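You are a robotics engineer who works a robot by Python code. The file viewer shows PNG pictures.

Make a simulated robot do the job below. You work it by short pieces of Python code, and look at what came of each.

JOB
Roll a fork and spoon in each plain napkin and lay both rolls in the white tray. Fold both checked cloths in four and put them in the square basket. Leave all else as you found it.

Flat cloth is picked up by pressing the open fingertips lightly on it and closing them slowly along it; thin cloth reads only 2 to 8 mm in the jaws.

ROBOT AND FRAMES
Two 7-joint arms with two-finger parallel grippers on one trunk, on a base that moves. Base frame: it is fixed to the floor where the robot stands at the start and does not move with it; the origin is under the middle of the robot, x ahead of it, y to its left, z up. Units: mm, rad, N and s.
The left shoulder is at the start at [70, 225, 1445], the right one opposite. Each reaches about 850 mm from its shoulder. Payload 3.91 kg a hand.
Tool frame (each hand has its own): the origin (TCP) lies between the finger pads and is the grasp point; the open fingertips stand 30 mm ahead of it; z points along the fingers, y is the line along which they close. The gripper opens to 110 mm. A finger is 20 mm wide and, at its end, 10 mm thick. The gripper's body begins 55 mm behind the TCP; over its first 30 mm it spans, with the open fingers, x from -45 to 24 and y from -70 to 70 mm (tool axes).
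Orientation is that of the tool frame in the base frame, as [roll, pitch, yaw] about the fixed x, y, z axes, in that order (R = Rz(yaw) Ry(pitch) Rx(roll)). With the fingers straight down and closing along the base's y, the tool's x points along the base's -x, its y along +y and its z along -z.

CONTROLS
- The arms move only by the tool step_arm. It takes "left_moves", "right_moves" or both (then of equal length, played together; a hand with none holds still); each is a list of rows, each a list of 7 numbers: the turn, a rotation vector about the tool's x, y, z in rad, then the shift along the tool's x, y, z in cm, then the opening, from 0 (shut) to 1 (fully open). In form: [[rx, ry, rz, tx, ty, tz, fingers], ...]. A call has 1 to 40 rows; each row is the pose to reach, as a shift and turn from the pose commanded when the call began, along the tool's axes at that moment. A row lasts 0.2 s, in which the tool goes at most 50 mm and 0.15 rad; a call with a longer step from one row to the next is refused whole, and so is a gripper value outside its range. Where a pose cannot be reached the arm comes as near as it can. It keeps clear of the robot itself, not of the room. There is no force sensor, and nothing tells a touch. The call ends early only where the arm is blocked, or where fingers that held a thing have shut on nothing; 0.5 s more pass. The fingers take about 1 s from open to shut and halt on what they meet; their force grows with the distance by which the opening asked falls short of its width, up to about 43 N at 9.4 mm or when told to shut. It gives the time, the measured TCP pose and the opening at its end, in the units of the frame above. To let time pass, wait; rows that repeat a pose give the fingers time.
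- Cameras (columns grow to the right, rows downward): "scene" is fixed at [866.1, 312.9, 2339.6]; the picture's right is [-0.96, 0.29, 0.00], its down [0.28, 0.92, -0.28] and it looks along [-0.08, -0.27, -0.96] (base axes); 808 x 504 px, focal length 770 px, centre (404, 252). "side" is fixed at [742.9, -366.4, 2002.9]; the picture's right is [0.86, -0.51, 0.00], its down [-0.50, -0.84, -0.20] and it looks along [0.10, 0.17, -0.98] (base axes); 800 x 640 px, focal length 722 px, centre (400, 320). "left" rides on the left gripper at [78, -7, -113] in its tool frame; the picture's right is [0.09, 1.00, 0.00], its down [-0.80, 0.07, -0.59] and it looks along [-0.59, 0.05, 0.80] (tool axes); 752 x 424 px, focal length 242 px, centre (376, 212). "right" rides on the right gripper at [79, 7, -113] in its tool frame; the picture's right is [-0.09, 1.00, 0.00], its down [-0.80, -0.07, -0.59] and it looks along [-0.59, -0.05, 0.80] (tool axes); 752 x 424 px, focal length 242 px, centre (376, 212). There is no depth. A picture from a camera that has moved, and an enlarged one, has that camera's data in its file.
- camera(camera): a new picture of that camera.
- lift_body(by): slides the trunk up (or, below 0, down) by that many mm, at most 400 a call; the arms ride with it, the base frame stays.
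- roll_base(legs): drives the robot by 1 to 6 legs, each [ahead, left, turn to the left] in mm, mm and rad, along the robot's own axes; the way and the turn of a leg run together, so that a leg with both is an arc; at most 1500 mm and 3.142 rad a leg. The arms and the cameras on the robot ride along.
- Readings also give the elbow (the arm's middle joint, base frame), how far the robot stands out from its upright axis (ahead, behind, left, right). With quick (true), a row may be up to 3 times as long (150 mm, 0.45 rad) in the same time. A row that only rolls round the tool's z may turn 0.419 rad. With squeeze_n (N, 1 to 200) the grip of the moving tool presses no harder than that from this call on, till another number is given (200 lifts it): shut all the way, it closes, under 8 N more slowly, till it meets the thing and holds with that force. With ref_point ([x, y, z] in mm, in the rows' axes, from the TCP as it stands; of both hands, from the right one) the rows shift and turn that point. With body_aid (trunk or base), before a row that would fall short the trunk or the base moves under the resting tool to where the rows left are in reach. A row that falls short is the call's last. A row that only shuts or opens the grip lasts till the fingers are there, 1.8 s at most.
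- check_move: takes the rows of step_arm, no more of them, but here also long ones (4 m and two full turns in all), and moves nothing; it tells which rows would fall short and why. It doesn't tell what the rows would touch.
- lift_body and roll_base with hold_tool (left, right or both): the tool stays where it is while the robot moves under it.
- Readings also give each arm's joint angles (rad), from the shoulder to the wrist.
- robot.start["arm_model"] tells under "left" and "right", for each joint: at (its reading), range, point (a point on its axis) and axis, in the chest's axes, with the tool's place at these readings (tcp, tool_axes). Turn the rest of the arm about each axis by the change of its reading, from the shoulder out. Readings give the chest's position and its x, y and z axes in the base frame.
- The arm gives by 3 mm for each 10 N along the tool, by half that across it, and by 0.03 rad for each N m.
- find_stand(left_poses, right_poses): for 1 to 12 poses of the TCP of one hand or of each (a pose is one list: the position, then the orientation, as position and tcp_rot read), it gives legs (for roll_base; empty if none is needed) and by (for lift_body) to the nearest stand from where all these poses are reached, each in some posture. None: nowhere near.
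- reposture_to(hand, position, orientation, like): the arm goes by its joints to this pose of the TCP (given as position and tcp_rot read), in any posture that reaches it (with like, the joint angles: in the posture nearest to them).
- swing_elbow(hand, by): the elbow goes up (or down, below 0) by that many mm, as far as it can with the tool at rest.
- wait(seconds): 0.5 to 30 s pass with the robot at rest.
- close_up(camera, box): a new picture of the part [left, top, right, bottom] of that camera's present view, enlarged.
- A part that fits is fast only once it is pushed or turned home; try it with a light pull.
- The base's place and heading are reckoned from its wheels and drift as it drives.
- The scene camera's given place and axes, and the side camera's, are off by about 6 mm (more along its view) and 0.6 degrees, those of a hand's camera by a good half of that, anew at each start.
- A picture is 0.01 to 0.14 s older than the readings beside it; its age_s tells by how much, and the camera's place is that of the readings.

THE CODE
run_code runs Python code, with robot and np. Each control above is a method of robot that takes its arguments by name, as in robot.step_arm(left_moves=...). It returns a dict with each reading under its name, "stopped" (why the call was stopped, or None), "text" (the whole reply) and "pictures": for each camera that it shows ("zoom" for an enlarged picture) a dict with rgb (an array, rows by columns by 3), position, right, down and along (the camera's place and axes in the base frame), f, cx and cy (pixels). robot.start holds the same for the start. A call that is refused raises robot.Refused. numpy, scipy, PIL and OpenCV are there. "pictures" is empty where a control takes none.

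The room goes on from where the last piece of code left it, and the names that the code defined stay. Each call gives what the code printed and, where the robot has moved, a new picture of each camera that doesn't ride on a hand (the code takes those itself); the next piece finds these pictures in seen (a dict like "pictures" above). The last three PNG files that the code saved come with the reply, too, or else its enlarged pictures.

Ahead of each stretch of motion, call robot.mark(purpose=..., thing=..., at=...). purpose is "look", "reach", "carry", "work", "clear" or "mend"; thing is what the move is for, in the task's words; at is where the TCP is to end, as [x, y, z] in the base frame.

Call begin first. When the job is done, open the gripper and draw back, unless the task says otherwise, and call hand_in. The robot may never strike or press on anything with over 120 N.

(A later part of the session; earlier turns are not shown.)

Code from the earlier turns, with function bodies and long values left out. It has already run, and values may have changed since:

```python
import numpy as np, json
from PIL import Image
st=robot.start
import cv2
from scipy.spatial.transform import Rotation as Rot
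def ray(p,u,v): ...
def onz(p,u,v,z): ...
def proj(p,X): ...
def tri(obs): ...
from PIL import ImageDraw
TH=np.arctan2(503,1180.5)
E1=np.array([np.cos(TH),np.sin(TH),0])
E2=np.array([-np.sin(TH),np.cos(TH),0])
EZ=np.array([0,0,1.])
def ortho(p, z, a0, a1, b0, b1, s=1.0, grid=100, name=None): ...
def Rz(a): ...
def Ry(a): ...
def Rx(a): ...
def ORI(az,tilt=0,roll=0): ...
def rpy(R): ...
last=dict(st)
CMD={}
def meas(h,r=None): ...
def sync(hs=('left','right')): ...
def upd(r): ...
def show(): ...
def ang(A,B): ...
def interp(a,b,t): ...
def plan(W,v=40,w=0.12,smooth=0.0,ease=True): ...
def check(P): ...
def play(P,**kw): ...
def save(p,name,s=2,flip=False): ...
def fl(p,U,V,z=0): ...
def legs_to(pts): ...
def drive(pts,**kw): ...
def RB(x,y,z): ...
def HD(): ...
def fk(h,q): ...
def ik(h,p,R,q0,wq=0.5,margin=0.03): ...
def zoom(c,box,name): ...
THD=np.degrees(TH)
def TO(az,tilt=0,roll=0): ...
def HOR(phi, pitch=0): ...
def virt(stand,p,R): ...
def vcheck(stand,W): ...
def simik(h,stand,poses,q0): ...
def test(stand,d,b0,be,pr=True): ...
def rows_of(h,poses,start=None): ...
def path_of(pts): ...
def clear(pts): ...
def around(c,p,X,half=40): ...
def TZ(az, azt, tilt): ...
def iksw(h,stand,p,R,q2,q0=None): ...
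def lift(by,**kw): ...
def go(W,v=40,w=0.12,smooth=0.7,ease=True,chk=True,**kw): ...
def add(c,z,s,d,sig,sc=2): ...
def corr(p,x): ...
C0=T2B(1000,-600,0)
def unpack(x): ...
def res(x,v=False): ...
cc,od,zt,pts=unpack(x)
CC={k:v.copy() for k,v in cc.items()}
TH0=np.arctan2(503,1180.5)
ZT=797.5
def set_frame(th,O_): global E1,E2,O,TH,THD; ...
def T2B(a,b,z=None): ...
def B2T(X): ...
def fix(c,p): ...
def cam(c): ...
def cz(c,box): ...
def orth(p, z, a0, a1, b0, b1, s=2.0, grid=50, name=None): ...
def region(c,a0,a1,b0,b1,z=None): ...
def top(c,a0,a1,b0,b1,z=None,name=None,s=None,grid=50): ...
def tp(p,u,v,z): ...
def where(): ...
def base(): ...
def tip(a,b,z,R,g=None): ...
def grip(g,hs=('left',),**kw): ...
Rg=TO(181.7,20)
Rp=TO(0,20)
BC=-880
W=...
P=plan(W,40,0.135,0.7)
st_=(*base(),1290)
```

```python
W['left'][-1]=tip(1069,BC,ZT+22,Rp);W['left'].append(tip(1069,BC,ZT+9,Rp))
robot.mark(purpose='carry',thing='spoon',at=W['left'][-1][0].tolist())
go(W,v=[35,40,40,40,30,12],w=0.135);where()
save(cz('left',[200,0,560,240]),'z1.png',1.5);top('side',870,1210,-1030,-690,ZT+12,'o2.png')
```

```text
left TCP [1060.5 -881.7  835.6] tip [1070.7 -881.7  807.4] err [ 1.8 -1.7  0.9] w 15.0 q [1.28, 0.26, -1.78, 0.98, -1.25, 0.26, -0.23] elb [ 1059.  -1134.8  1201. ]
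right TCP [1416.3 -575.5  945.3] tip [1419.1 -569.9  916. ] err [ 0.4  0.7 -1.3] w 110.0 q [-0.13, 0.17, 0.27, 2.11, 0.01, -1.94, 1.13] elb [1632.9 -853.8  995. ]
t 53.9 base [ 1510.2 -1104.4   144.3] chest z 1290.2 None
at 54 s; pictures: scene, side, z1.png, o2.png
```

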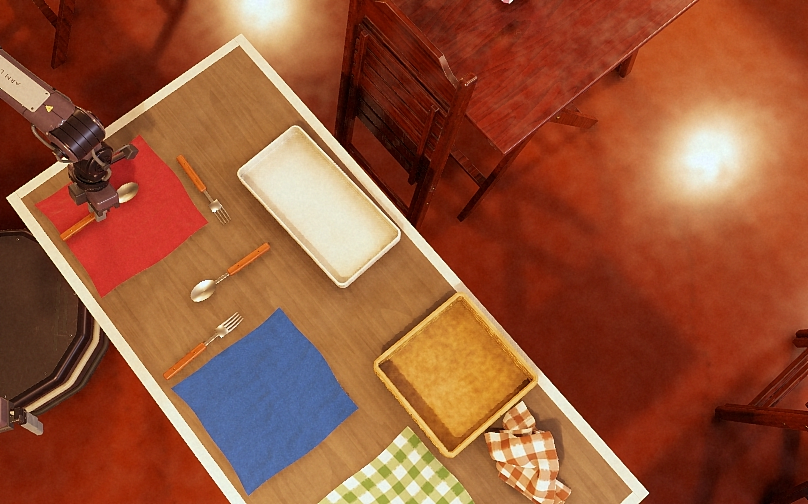

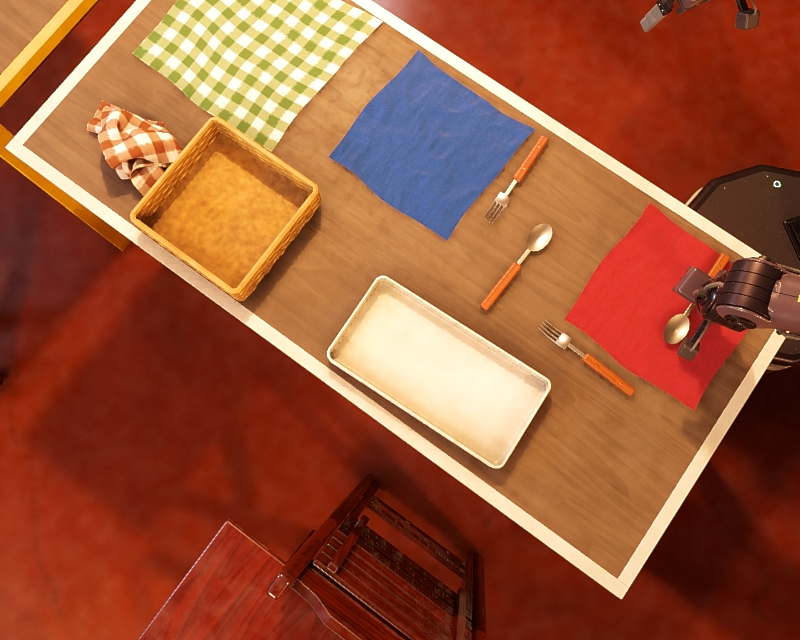

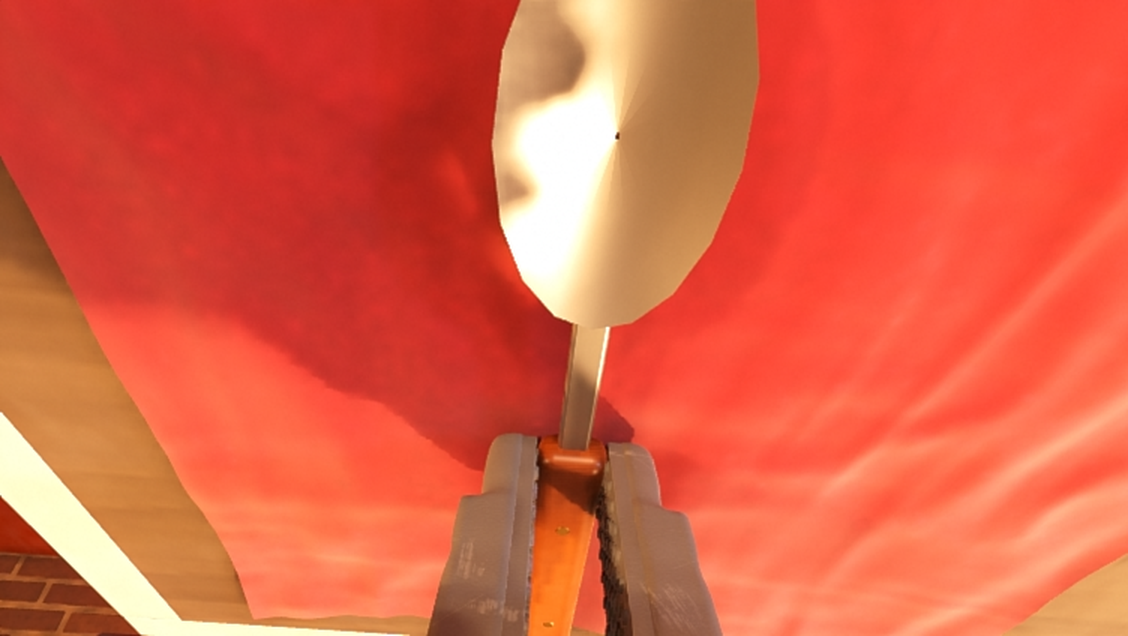

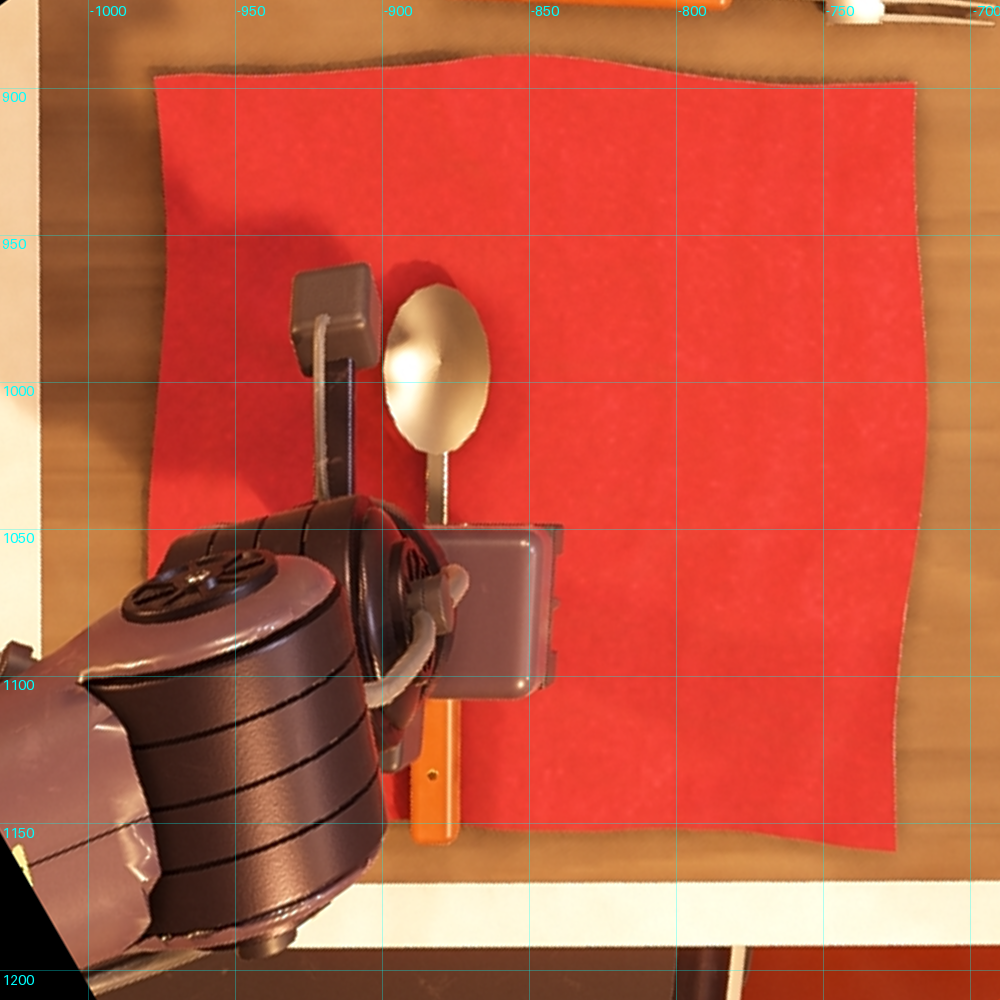

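```python
robot.mark(purpose='clear',thing='spoon',at=CMD['left'][0].tolist())
grip(0.29)
for t in(15,20,25):
    Rf=TO(87.7,t);zf=ZT+2.2+10*np.sin(np.radians(t))
    W={'left':[tip(1062,BC,ZT+45,TO(0,18),0.32),tip(870,-805,ZT+35,Rf,0.32),tip(866.6,-793,zf,Rf,0.32)]}
    P=plan(W,[30,40,15],0.135,0.7);check(P)
```

```text
16 rows: left hand would fall short: row 15, 16 (row 15: joint 3 at its end (1 is at the shoulder); short by 11.0 mm and 0.0 rad; the last pose is in reach with the trunk moved by -50.0 mm; with body_aid the robot looks for a place from which the rows are in reach)
16 rows: every row is in reach
16 rows: every row is in reach
at 55 s; pictures: scene, side
```

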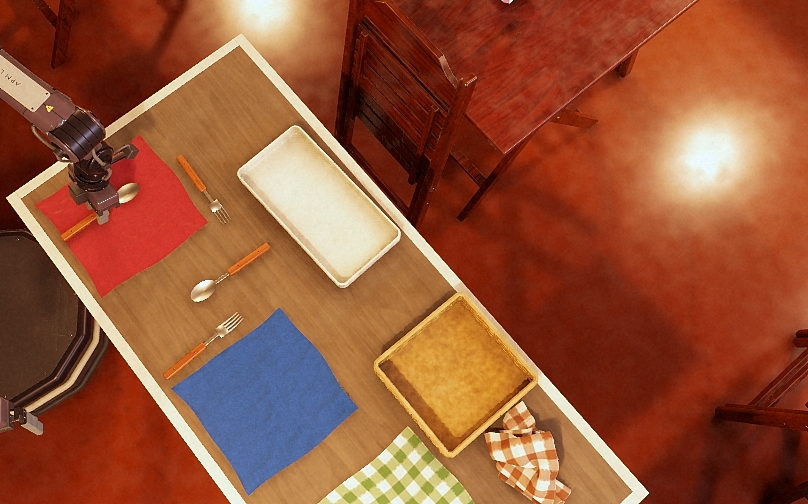

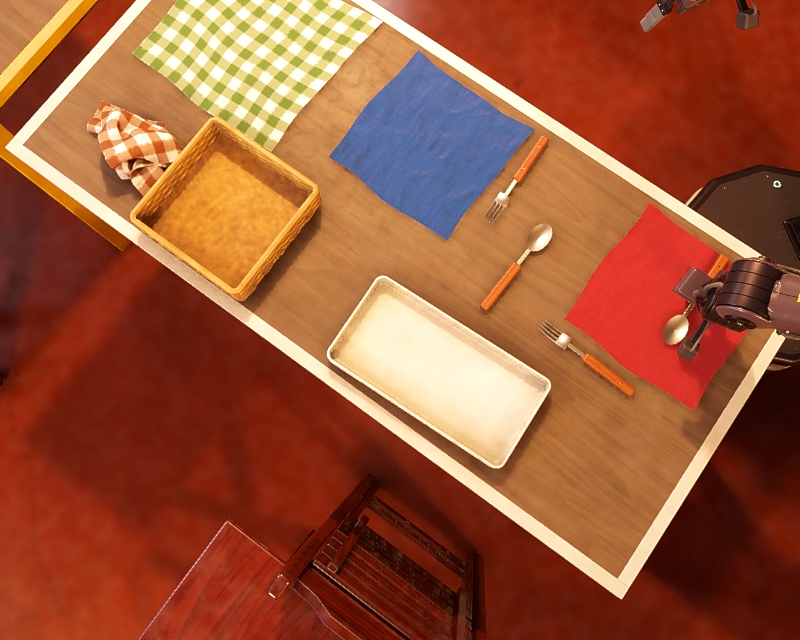

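```python
t=25;Rf=TO(87.7,t);zf=ZT+2.2+10*np.sin(np.radians(t));Rp=TO(180,t)
W1=[tip(1062,BC,ZT+45,TO(0,18),0.32),tip(870,-805,ZT+35,Rf,0.32)];W2=[tip(866.6,-793,zf,Rf,0.32)]
W3=[tip(872,-805,ZT+50,Rf),tip(1070,BC-1,ZT+55,Rp),tip(1070,BC-1,zf+16,Rp)]
r=check(plan({'left':W1+W2+W3},40,0.135,0.7))
if 'every row' in r['text']:
    robot.mark(purpose='reach',thing='fork',at=W2[0][0].tolist())
    go({'left':W1},v=[30,40],w=0.135);where()
    orth(cam('left'),ZT+10,820,920,-900,-680,5,20,'o1.png');top('side',940,1190,-960,-800,ZT+10,'o2.png',grid=20)
```

```text
28 rows: every row is in reach
left TCP [ 871.2 -818.2  859.7] tip [ 871.8 -805.5  832.5] err [ 1.7 -0.5  0. ] w 35.0 q [1.23, 0.18, -1.45, 0.38, -0.98, 0.15, 0.73] elb [ 1073.2 -1112.7  1191. ]
right TCP [1416.1 -575.8  945.4] tip [1418.9 -570.2  916.1] err [ 0.2  0.5 -1.2] w 110.0 q [-0.13, 0.17, 0.28, 2.11, 0.01, -1.94, 1.13] elb [1633.8 -854.2  995. ]
t 58.7 base [ 1510.2 -1104.4   144.3] chest z 1290.1 None
at 59 s; pictures: scene, side, o1.png, o2.png
```

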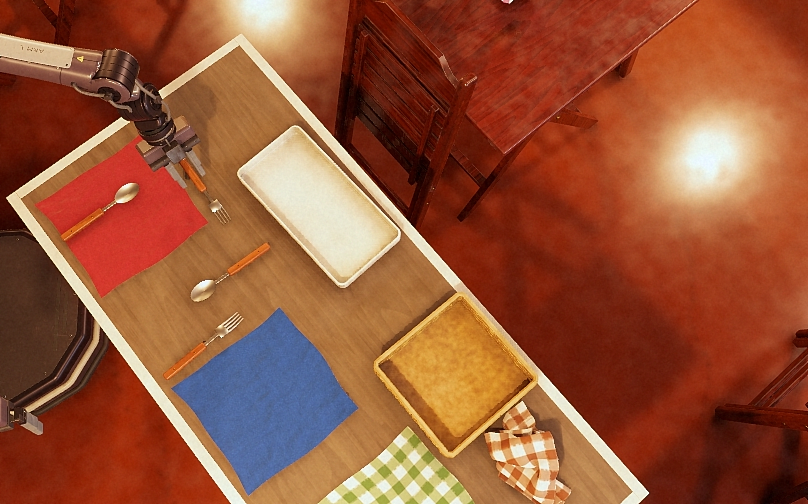

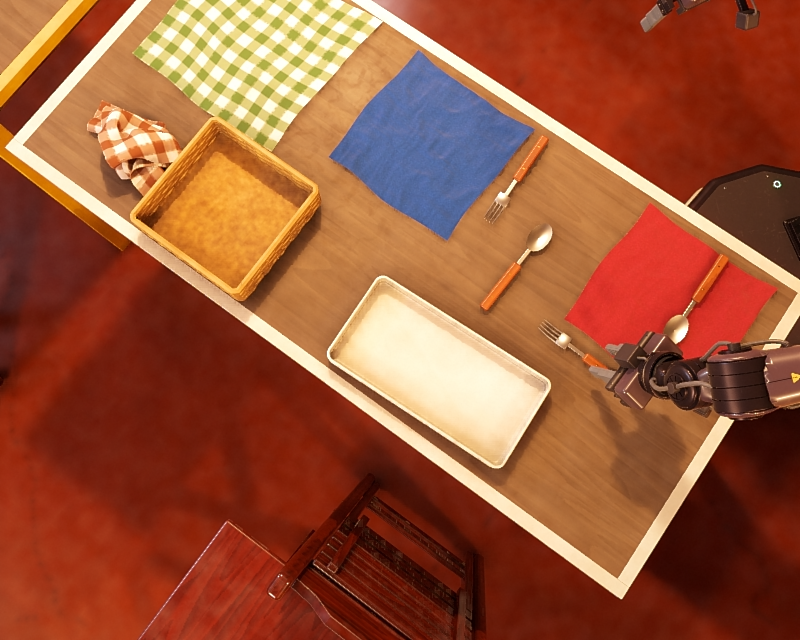

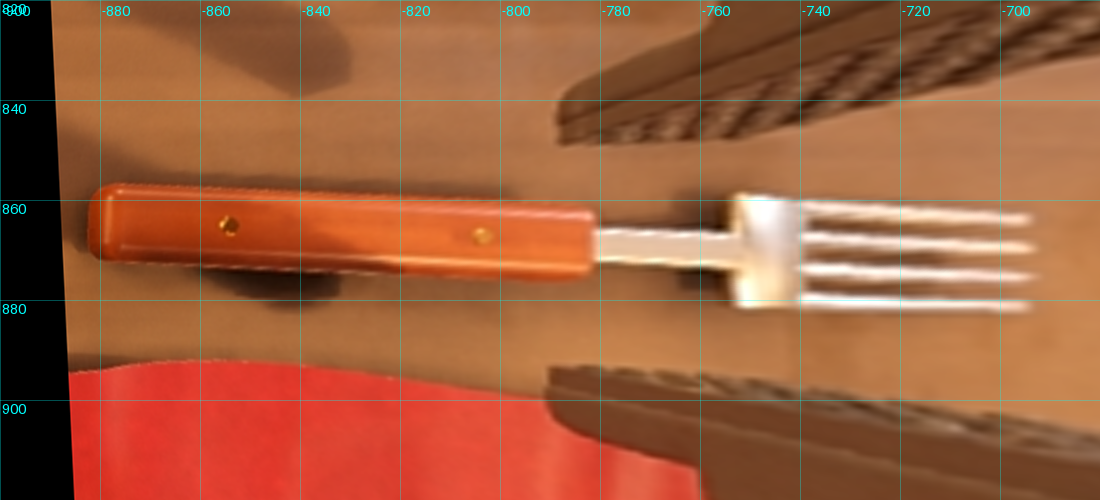

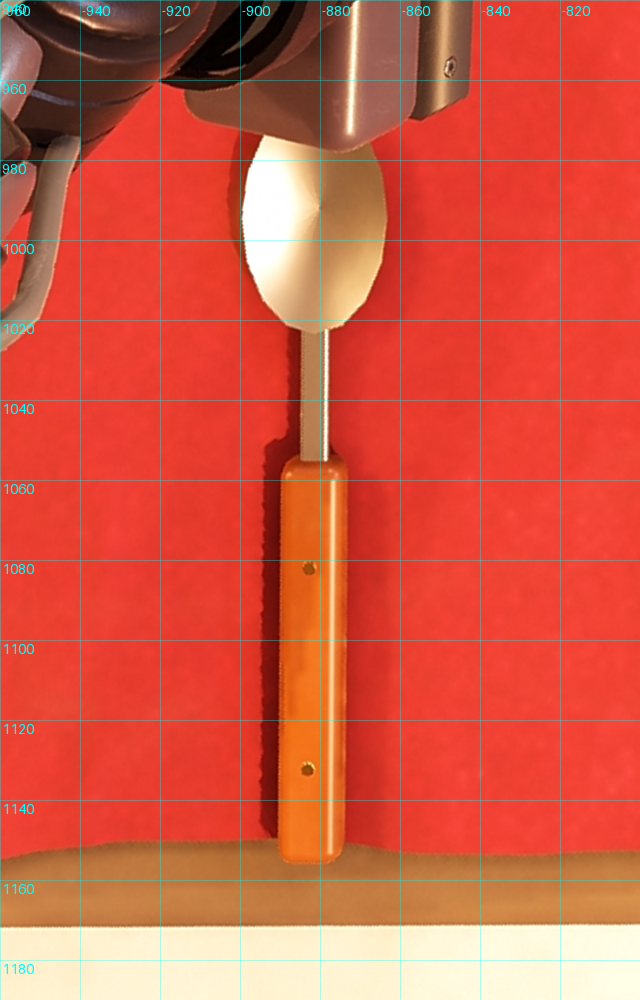

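```python
go({'left':[tip(867,-793.5,zf+0.5,Rf,0.32)]},v=15)
grip(0.0);where()
robot.mark(purpose='carry',thing='fork',at=tip(1068,-882,zf+15,Rp)[0].tolist())
go({'left':[tip(872,-803,ZT+50,Rf),tip(1068,-882,ZT+58,Rp),tip(1068,-882,zf+38,Rp)]},v=[30,40,20],w=0.135);where()
Lc=cam('left');orth(Lc,ZT+15,940,1190,-940,-820,4,20,'o1.png');save(cz('left',[200,0,560,240]),'z1.png',1.5)
```

```text
left TCP [ 868.9 -807.4  831.6] tip [ 869.4 -794.7  804.4] err [ 2.4 -1.2 -0. ] w 15.0 q [1.23, 0.02, -2.02, 0.19, -0.7, 0.58, 1.1] elb [ 1102.6 -1076.6  1180. ]
right TCP [1416.3 -575.5  945.3] tip [1419.1 -569.9  916. ] err [ 0.4  0.7 -1.3] w 110.0 q [-0.13, 0.17, 0.28, 2.11, 0.01, -1.94, 1.13] elb [1632.9 -853.8  995. ]
t 62.0 base [ 1510.2 -1104.4   144.3] chest z 1289.4 None
left TCP [1083.1 -884.   869.8] tip [1070.5 -883.9  842.6] err [ 2.4 -2.   0.7] w 15.0 q [0.34, 0.1, -0.57, 1.56, -1.22, -1.71, 2.37] elb [ 1216.7 -1201.1  1013. ]
right TCP [1416.4 -575.3  945.1] tip [1419.1 -569.8  915.8] err [ 0.5  0.9 -1.5] w 110.0 q [-0.13, 0.17, 0.27, 2.1, 0.01, -1.94, 1.14] elb [1633.3 -852.9  995. ]
t 66.4 base [ 1510.2 -1104.4   144.3] chest z 1290.0 None
at 66 s; pictures: scene, side, o1.png, z1.png
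```

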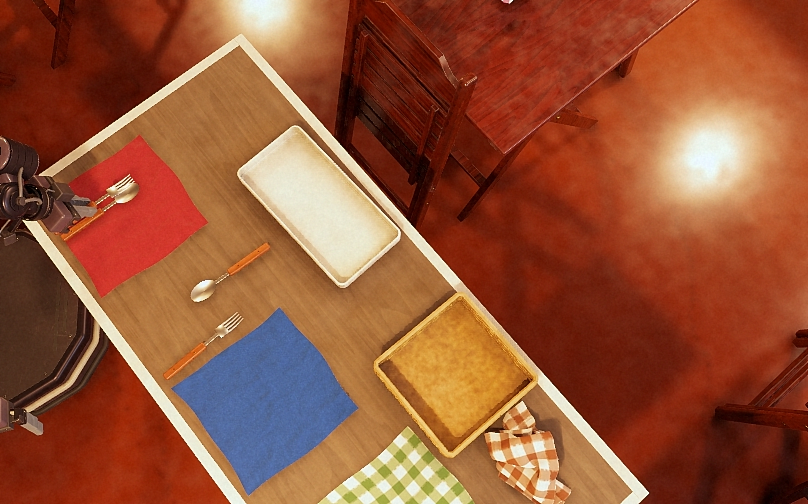

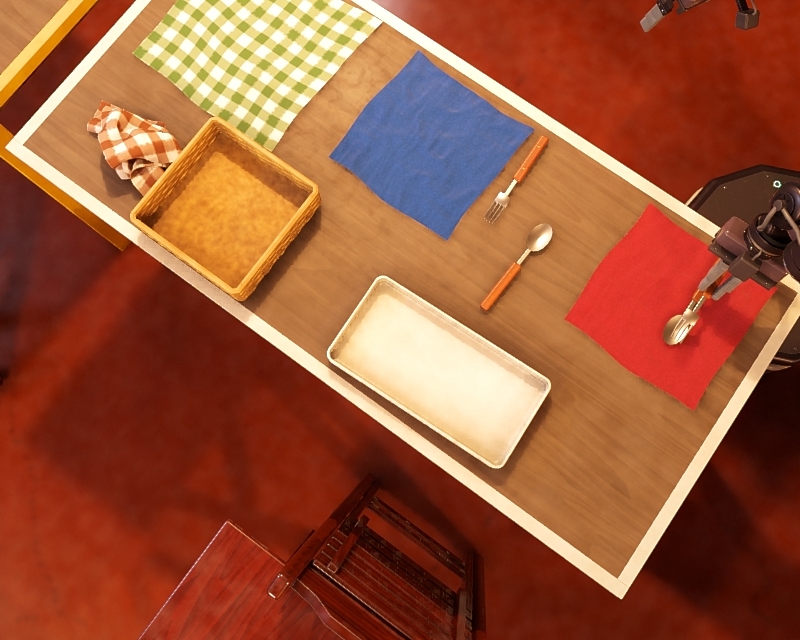

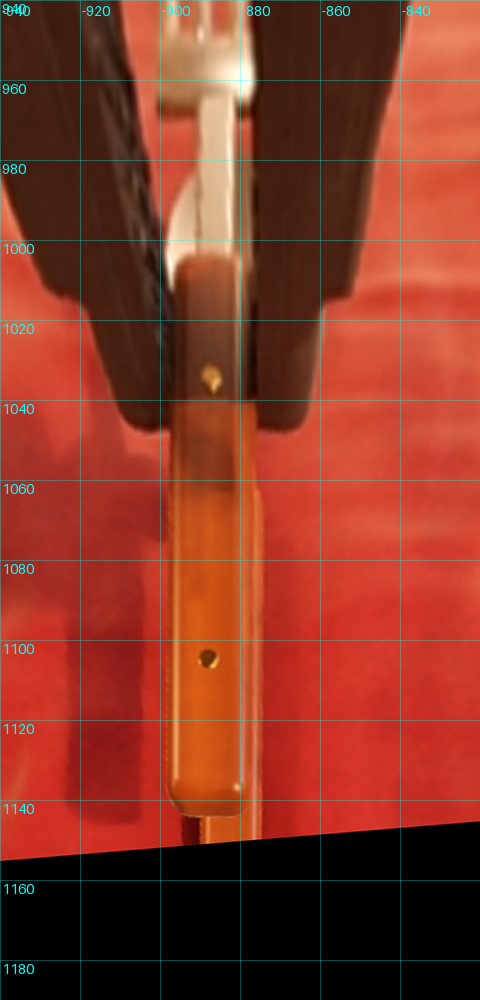

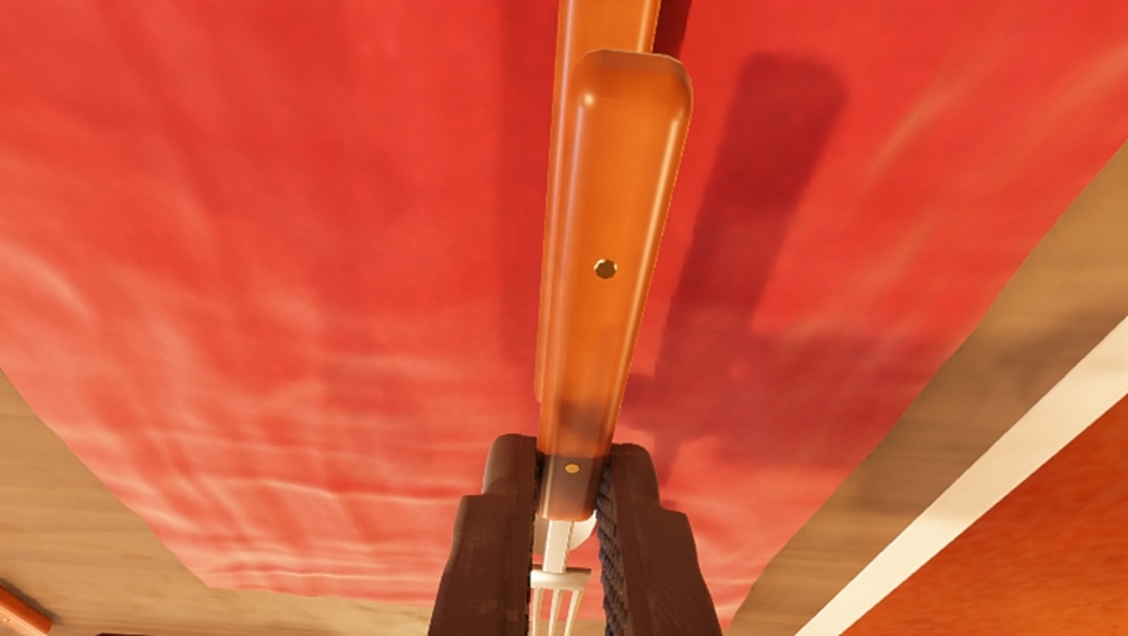

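```python
sync()
go({'left':[tip(1069,-882.2,828,Rp),tip(1069,-882.2,820,Rp)]},v=[12,5]);where()
save(cz('left',[200,0,560,240]),'z1.png',1.5)
robot.mark(purpose='clear',thing='fork',at=CMD['left'][0].tolist())
grip(0.29)
save(cz('left',[200,0,560,240]),'z2.png',1.5);top('scene',940,1190,-960,-800,ZT+25,'o2.png',grid=20)
```

```text
left TCP [1081.  -881.9  847.4] tip [1068.4 -882.   820.2] err [-0.6  0.3  0.2] w 15.0 q [0.41, 0.17, -0.7, 1.5, -1.16, -1.61, 2.44] elb [ 1192.7 -1205.7  1023. ]
right TCP [1416.4 -575.3  945.3] tip [1419.1 -569.7  916. ] err [0.  0.  0.2] w 110.0 q [-0.13, 0.17, 0.27, 2.1, 0.01, -1.94, 1.14] elb [1633.3 -852.9  995. ]
t 67.5 base [ 1510.2 -1104.4   144.3] chest z 1290.0 None
at 68 s; pictures: scene, side, z1.png, z2.png, o2.png
```

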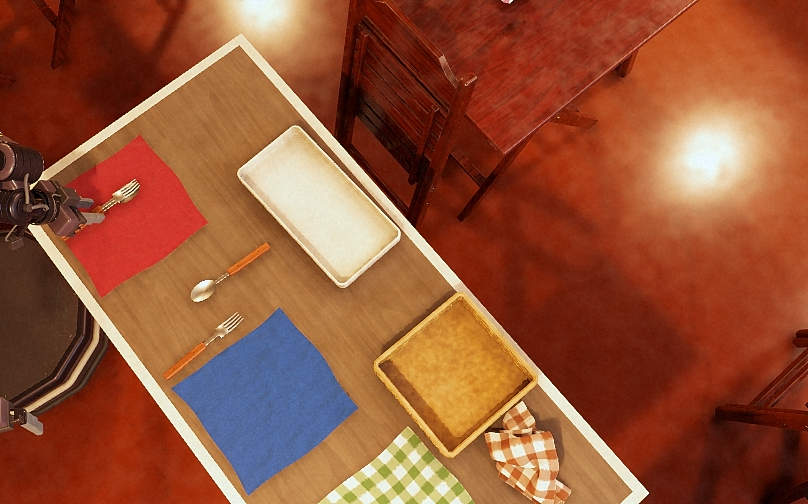

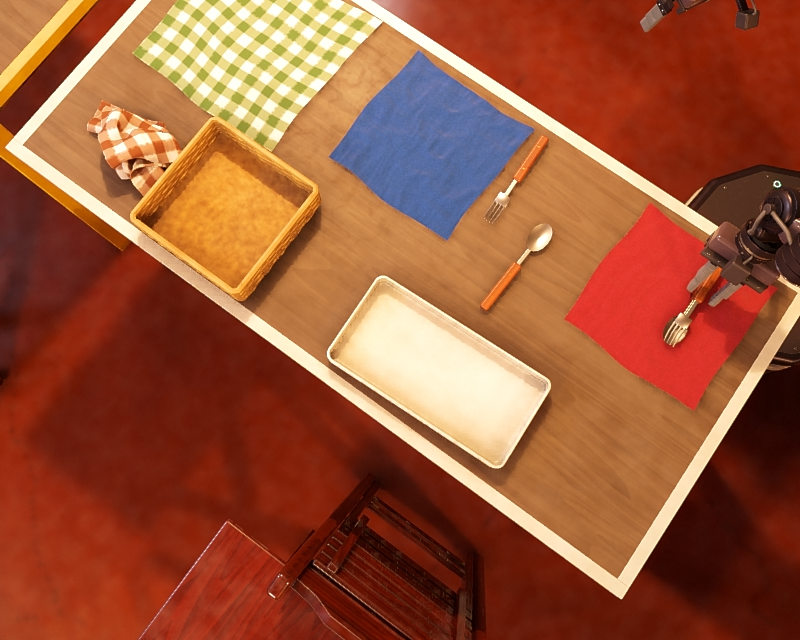

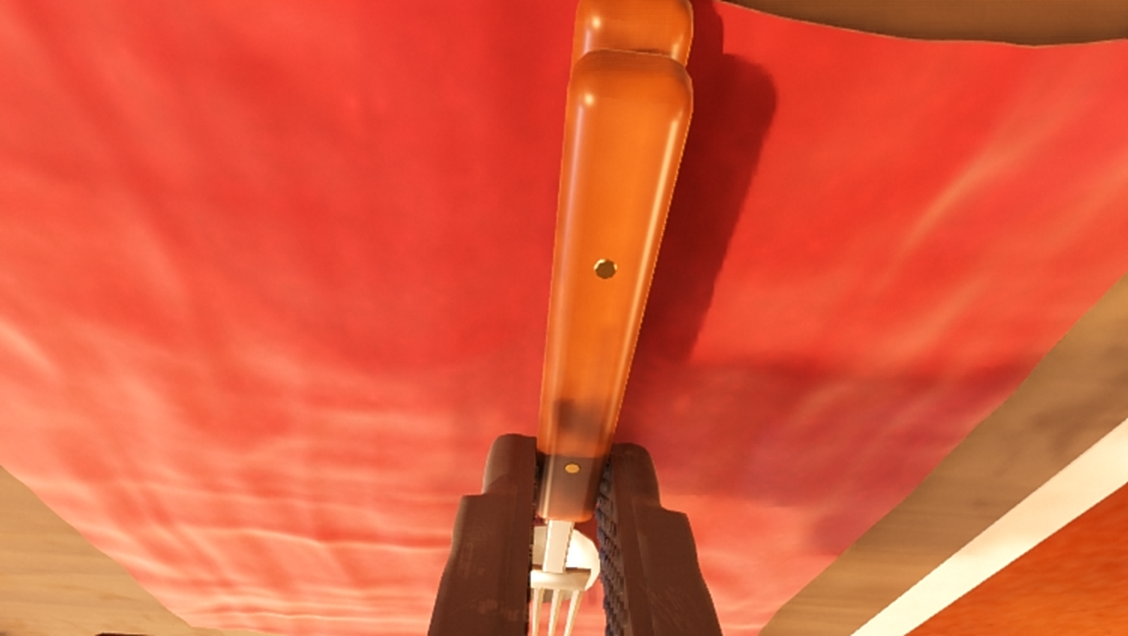

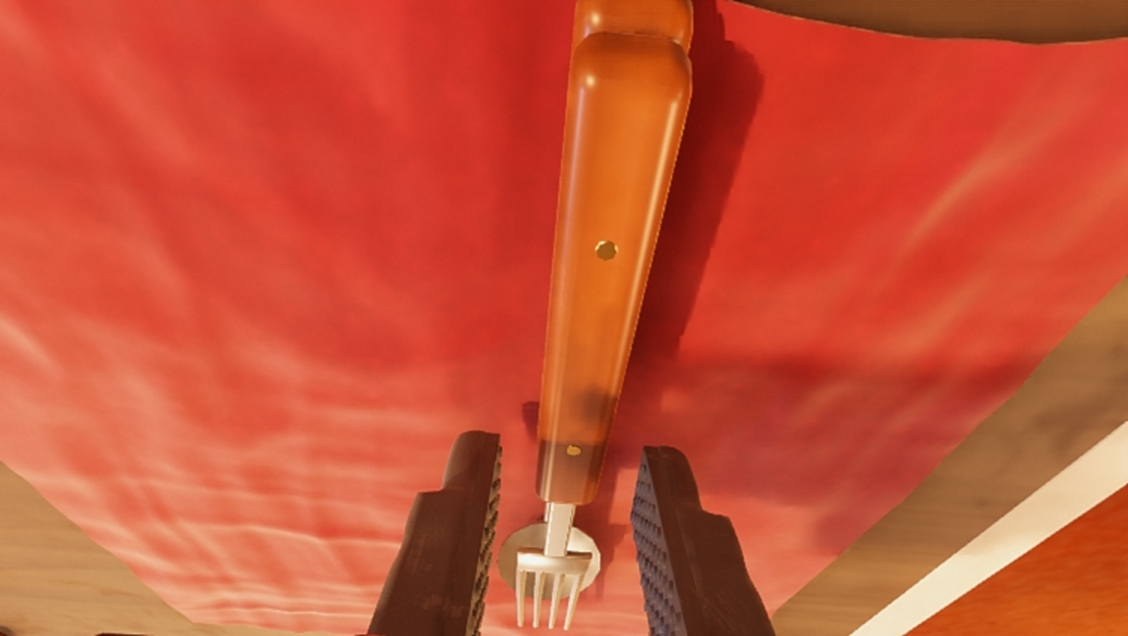

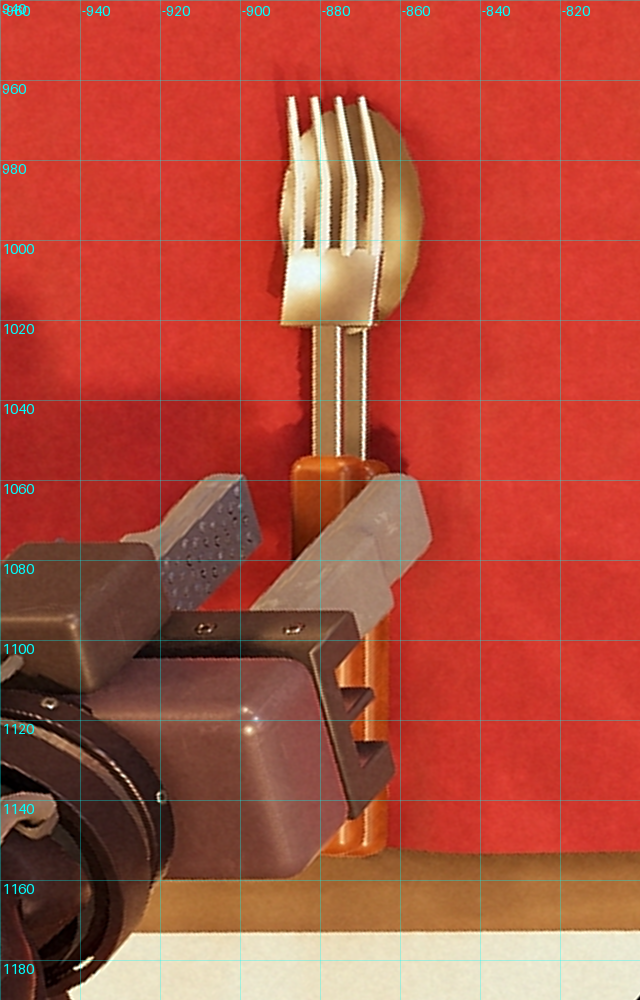

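```python
Rv=TO(180);g0=30/110
def RL(az,lean):  # top of the tool leans toward +b by lean degrees
    return Rot.from_rotvec(-E1*np.radians(lean)).as_matrix()@TO(az)
print(np.round(np.array([E1,E2,EZ])@RL(180,30)[:,2],2))
WL=[tip(1078,-882,ZT+60,TO(180,22),g0),tip(925,-959,ZT+40,Rv,g0),tip(925,-959,ZT+15,Rv,g0)]
WR=[tip(1330,-700,ZT+100,TO(100,8),0.7),tip(1130,-964,ZT+50,Rv,g0),tip(1125,-964,ZT+15,Rv,g0)]
def arc(a,b0):
    return [tip(a,b0,ZT,Rv),tip(a,b0+14,ZT+35,RL(180,5)),tip(a,b0+45,ZT+55,RL(180,15)),tip(a,b0+80,ZT+42,RL(180,28)),tip(a,b0+95,ZT+22,RL(180,35))]
for WL_,WR_ in((WL,WR),(WL+arc(925,-950),WR+arc(1125,-950))):
    P=plan({'left':WL_,'right':WR_},40,0.135,0.5);r=check(P)
```

```text
[-0.  -0.5 -0.9]
17 rows: right hand would fall short: row 14, 15, 16, 17 (row 14: the arm would meet the robot's body; short by 7.0 mm and 0.035 rad; the last pose is in reach with the trunk moved by -300.0 mm; with body_aid the robot looks for a place from which the rows are in reach)
23 rows: left hand would fall short: row 22, 23 (row 22: the arm is stretched; short by 24.0 mm and 0.122 rad; the last pose is in reach with the trunk moved by -200.0 mm; with body_aid the robot looks for a place from which the rows are in reach)
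right hand would fall short: row 15, 16, 17, 18, 19, 20, 21, 22, 23 (row 15: the arm would meet the robot's body; short by 26.0 mm and 0.105 rad; another posture of the arm reaches the last pose; with body_aid the robot looks for a place from which the rows are in reach)
at 68 s; pictures: scene, side
```

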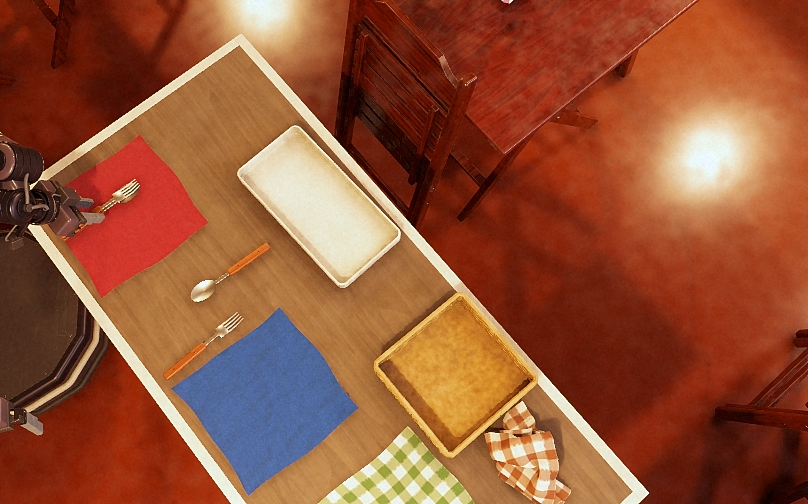

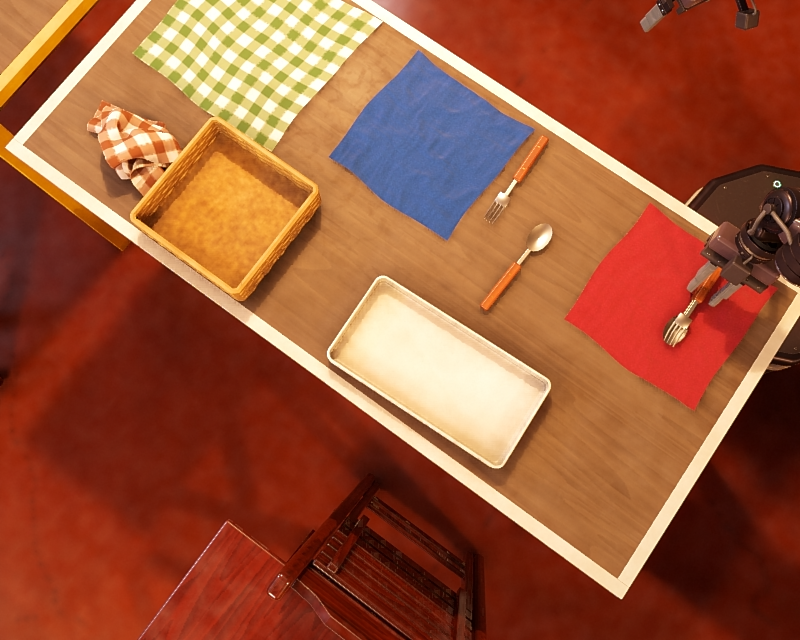

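```python
st_=(*base(),1290)
def rf(x):
    a,b,h=base();d=np.array(x[:2])-[a,b];c,s=np.cos(np.radians(h)),np.sin(np.radians(h));return np.array([d[0]*c+d[1]*s,-d[0]*s+d[1]*c,x[2]])
P=plan({'left':WL,'right':WR},40,0.135,0.5)
for h in('right','left'):
  for q,e,el in simik(h,st_,[(p,R) for p,R,g in P[h][::2]],last[h+'_joint angles']):print(h,np.round(q,2).tolist(),round(e,1),rf(el))
for q2 in(-0.2,0,0.2,0.4,0.6):
    q,e,el=iksw('right',st_,*WR[-1][:2],q2,[0.3,q2,-0.8,1.6,0.3,-1.6,0]);print(np.round(q,2).tolist(),round(e,1),rf(el))
print(robot.check_move(right_moves=rows_of('right',P['right']))['text'])
```

```text
right [-0.14, 0.16, 0.22, 2.12, -0.01, -1.93, 1.13] 0.0 [  44.2 -276.5  994.7]
right [-0.19, 0.11, 0.09, 2.17, -0.07, -1.91, 1.06] 0.0 [  30.6 -260.   993.6]
right [-0.21, 0.08, -0.06, 2.18, -0.14, -1.89, 1.0] 0.0 [  25.2 -247.6  993.2]
right [-0.17, 0.06, -0.21, 2.13, -0.22, -1.89, 0.95] 0.0 [  36.3 -239.1  991.4]
right [-0.1, 0.02, -0.35, 2.03, -0.29, -1.89, 0.88] 0.0 [  54.6 -223.6  989.8]
right [-0.03, -0.05, -0.46, 1.9, -0.37, -1.88, 0.79] 0.0 [  76.6 -200.8  990.8]
right [0.06, -0.14, -0.54, 1.73, -0.43, -1.86, 0.69] 0.0 [ 101.  -172.5  996.5]
right [0.16, -0.25, -0.61, 1.52, -0.49, -1.82, 0.58] 0.0 [ 128.4 -140.6 1008.8]
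right [0.22, -0.25, -0.65, 1.34, -0.49, -1.69, 0.56] 0.0 [ 146.1 -139.5 1013.6]
left [0.4, 0.17, -0.68, 1.5, -1.17, -1.61, 2.42] 0.0 [ 196.3  261.9 1022.2]
left [0.33, 0.09, -0.55, 1.55, -1.2, -1.7, 2.34] 0.0 [ 180.8  242.1 1013.2]
left [0.28, 0.02, -0.45, 1.59, -1.21, -1.77, 2.24] 0.0 [ 168.2  222.7 1007.8]
left [0.28, -0.01, -0.28, 1.56, -1.24, -1.76, 2.12] 0.0 [ 167.7  214.9 1007.7]
left [0.3, -0.05, -0.12, 1.49, -1.26, -1.75, 1.99] 0.0 [ 175.3  207.5 1010.9]
left [0.36, -0.07, 0.04, 1.4, -1.27, -1.76, 1.87] 0.0 [ 190.3  202.5 1017.6]
left [0.44, -0.08, 0.17, 1.29, -1.28, -1.76, 1.76] 0.0 [ 211.4  204.6 1028.1]
left [0.53, -0.04, 0.27, 1.14, -1.26, -1.76, 1.66] 0.0 [ 235.8  216.6 1042.6]
left [0.55, 0.05, 0.16, 1.04, -1.18, -1.61, 1.64] 0.0 [ 238.8  242.7 1045.2]
[0.23, -0.22, -0.82, 1.37, 0.19, -1.69, 0.03] 0.0 [ 145.1 -146.9 1011.2]
[0.23, -0.22, -0.82, 1.37, 0.19, -1.69, 0.02] 0.3 [ 145.  -147.2 1011.1]
[0.23, -0.22, -0.82, 1.37, 0.2, -1.69, 0.02] 0.6 [ 144.9 -147.5 1011. ]
[0.23, -0.21, -0.82, 1.37, 0.2, -1.69, 0.02] 0.8 [ 144.8 -147.7 1010.9]
[0.22, -0.21, -0.82, 1.38, 0.2, -1.69, 0.02] 1.1 [ 144.7 -148.  1010.8]
right hand would fall short: row 10, 11, 12, 13, 14, 15, 16, 17 (row 10: the arm would meet the other arm; short by 5.0 mm and 0.017 rad; the last pose is in reach with the trunk moved by -300.0 mm; with body_aid the robot looks for a place from which the rows are in reach)
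at 68 s; pictures: scene, side
```

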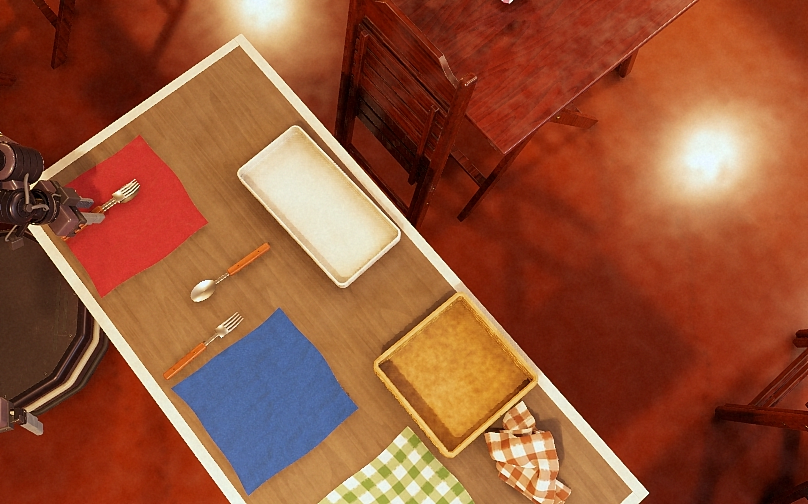

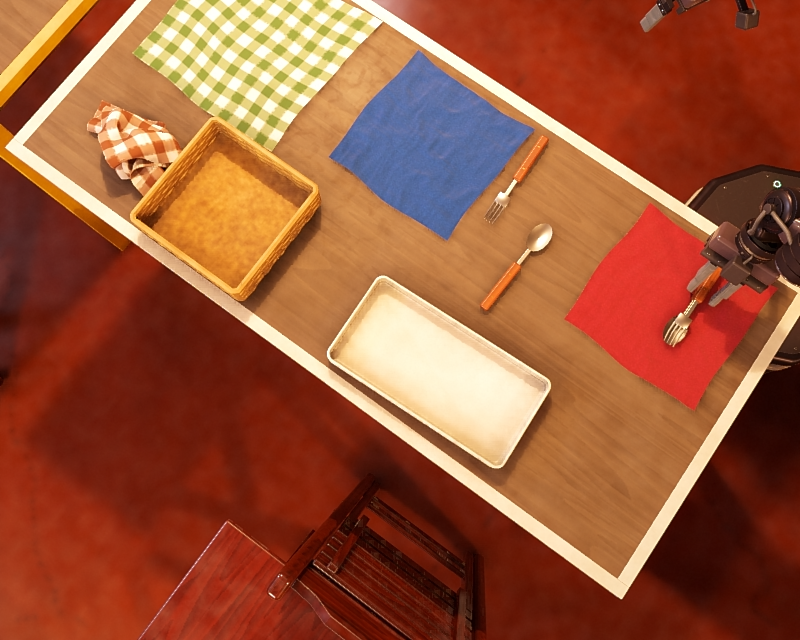

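```python
def RL(az,lean,t=0): return Rot.from_rotvec(-E1*np.radians(lean)).as_matrix()@TO(az,t)
def arc(a,b0,t,L):
    return [tip(a,b0,ZT+3,RL(180,0,t)),tip(a,b0+14,ZT+35,RL(180,0,t)),tip(a,b0+45,ZT+55,RL(180,L*.3,t)),tip(a,b0+80,ZT+42,RL(180,L*.7,t)),tip(a,b0+95,ZT+22,RL(180,L,t))]
for tl,tr in((15,15),(20,25),(20,32)):
  WL=[tip(1078,-882,ZT+60,TO(180,22),g0),tip(925,-959,ZT+40,TO(180,tl),g0),tip(925,-959,ZT+15,TO(180,tl),g0)]
  WR=[tip(1330,-700,ZT+100,TO(100,8),0.7),tip(1130,-964,ZT+50,TO(180,tr),g0),tip(1125,-964,ZT+15,TO(180,tr),g0)]
  print(tl,tr);P=plan({'left':WL+arc(925,-950,tl,25),'right':WR+arc(1125,-950,tr,30)},40,0.135,0.5);r=check(P)
```

```text
15 15
23 rows: right hand would fall short: row 20, 21, 22, 23 (row 20: the arm would meet the robot's body; short by 26.0 mm and 0.122 rad; another posture of the arm reaches the last pose; with body_aid the robot looks for a place from which the rows are in reach)
20 25
23 rows: every row is in reach
20 32
23 rows: every row is in reach
at 68 s; pictures: scene, side
```

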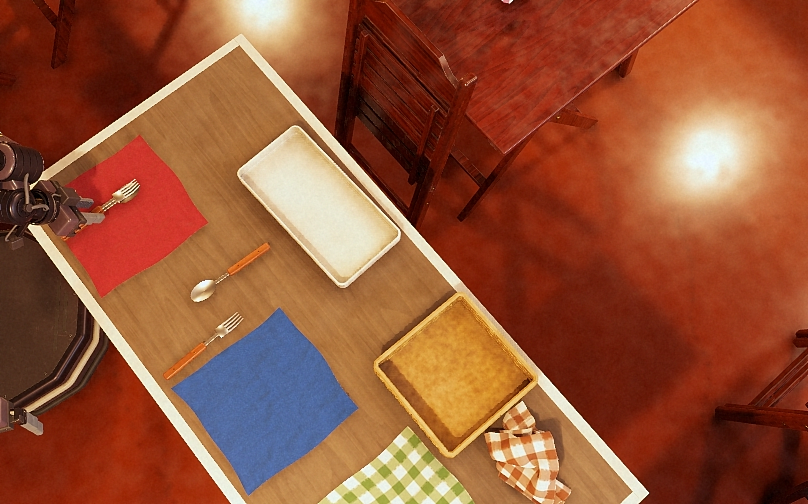

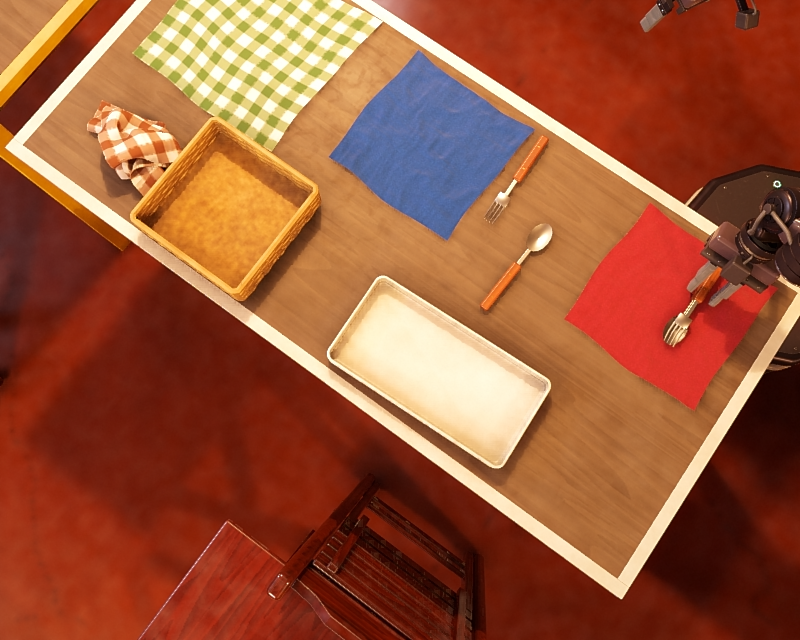

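```python
tl,tr=15,25
WL=[tip(1078,-882,ZT+60,TO(180,22),g0),tip(920,-959,ZT+40,TO(180,tl),g0),tip(915,-959,ZT+15,TO(180,tl),g0)]
WR=[tip(1330,-700,ZT+100,TO(100,8),0.7),tip(1130,-964,ZT+50,TO(180,tr),g0),tip(1120,-964,ZT+17,TO(180,tr),g0)]
robot.mark(purpose='reach',thing='red napkin',at=WL[-1][0].tolist())
go({'left':WL,'right':WR},w=0.135,smooth=0.5);where()
def hands(box=[200,0,560,240],name='h.png',hs=('left','right'),flip=True):
    ps={h:cz(h,box) for h in hs};Is=[Image.fromarray(ps[h]['rgb']) for h in hs]
    if flip:Is=[I.rotate(180) for I in Is]
    M=Image.new('RGB',(sum(I.width for I in Is),Is[0].height));x=0
    for I in Is:M.paste(I,(x,0));x+=I.width
    M.save(name);return ps
ps=hands()
A=orth(ps['left'],ZT+2,860,1000,-1040,-880,4,20);B=orth(ps['right'],ZT+2,1060,1200,-1040,-880,4,20)
M=Image.new('RGB',(1280,560));M.paste(A,(0,0));M.paste(B,(640,0));M.save('o1.png')
```

```text
left TCP [ 921.7 -959.2  841. ] tip [ 913.9 -959.2  812. ] err [-1.  -0.2 -0.5] w 32.0 q [0.45, 0.27, -0.26, 1.29, -1.09, -1.38, 1.89] elb [ 1161.  -1229.8  1037. ]
right TCP [1131.8 -964.8  841.8] tip [1119.1 -964.9  814.6] err [-0.9 -0.8  0.1] w 29.0 q [0.26, 0.17, -1.01, 1.68, -0.44, -1.25, 0.87] elb [1532.9 -808.  1005. ]
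t 73.4 base [ 1510.2 -1104.4   144.3] chest z 1289.8 None
at 73 s; pictures: scene, side, h.png, o1.png
```

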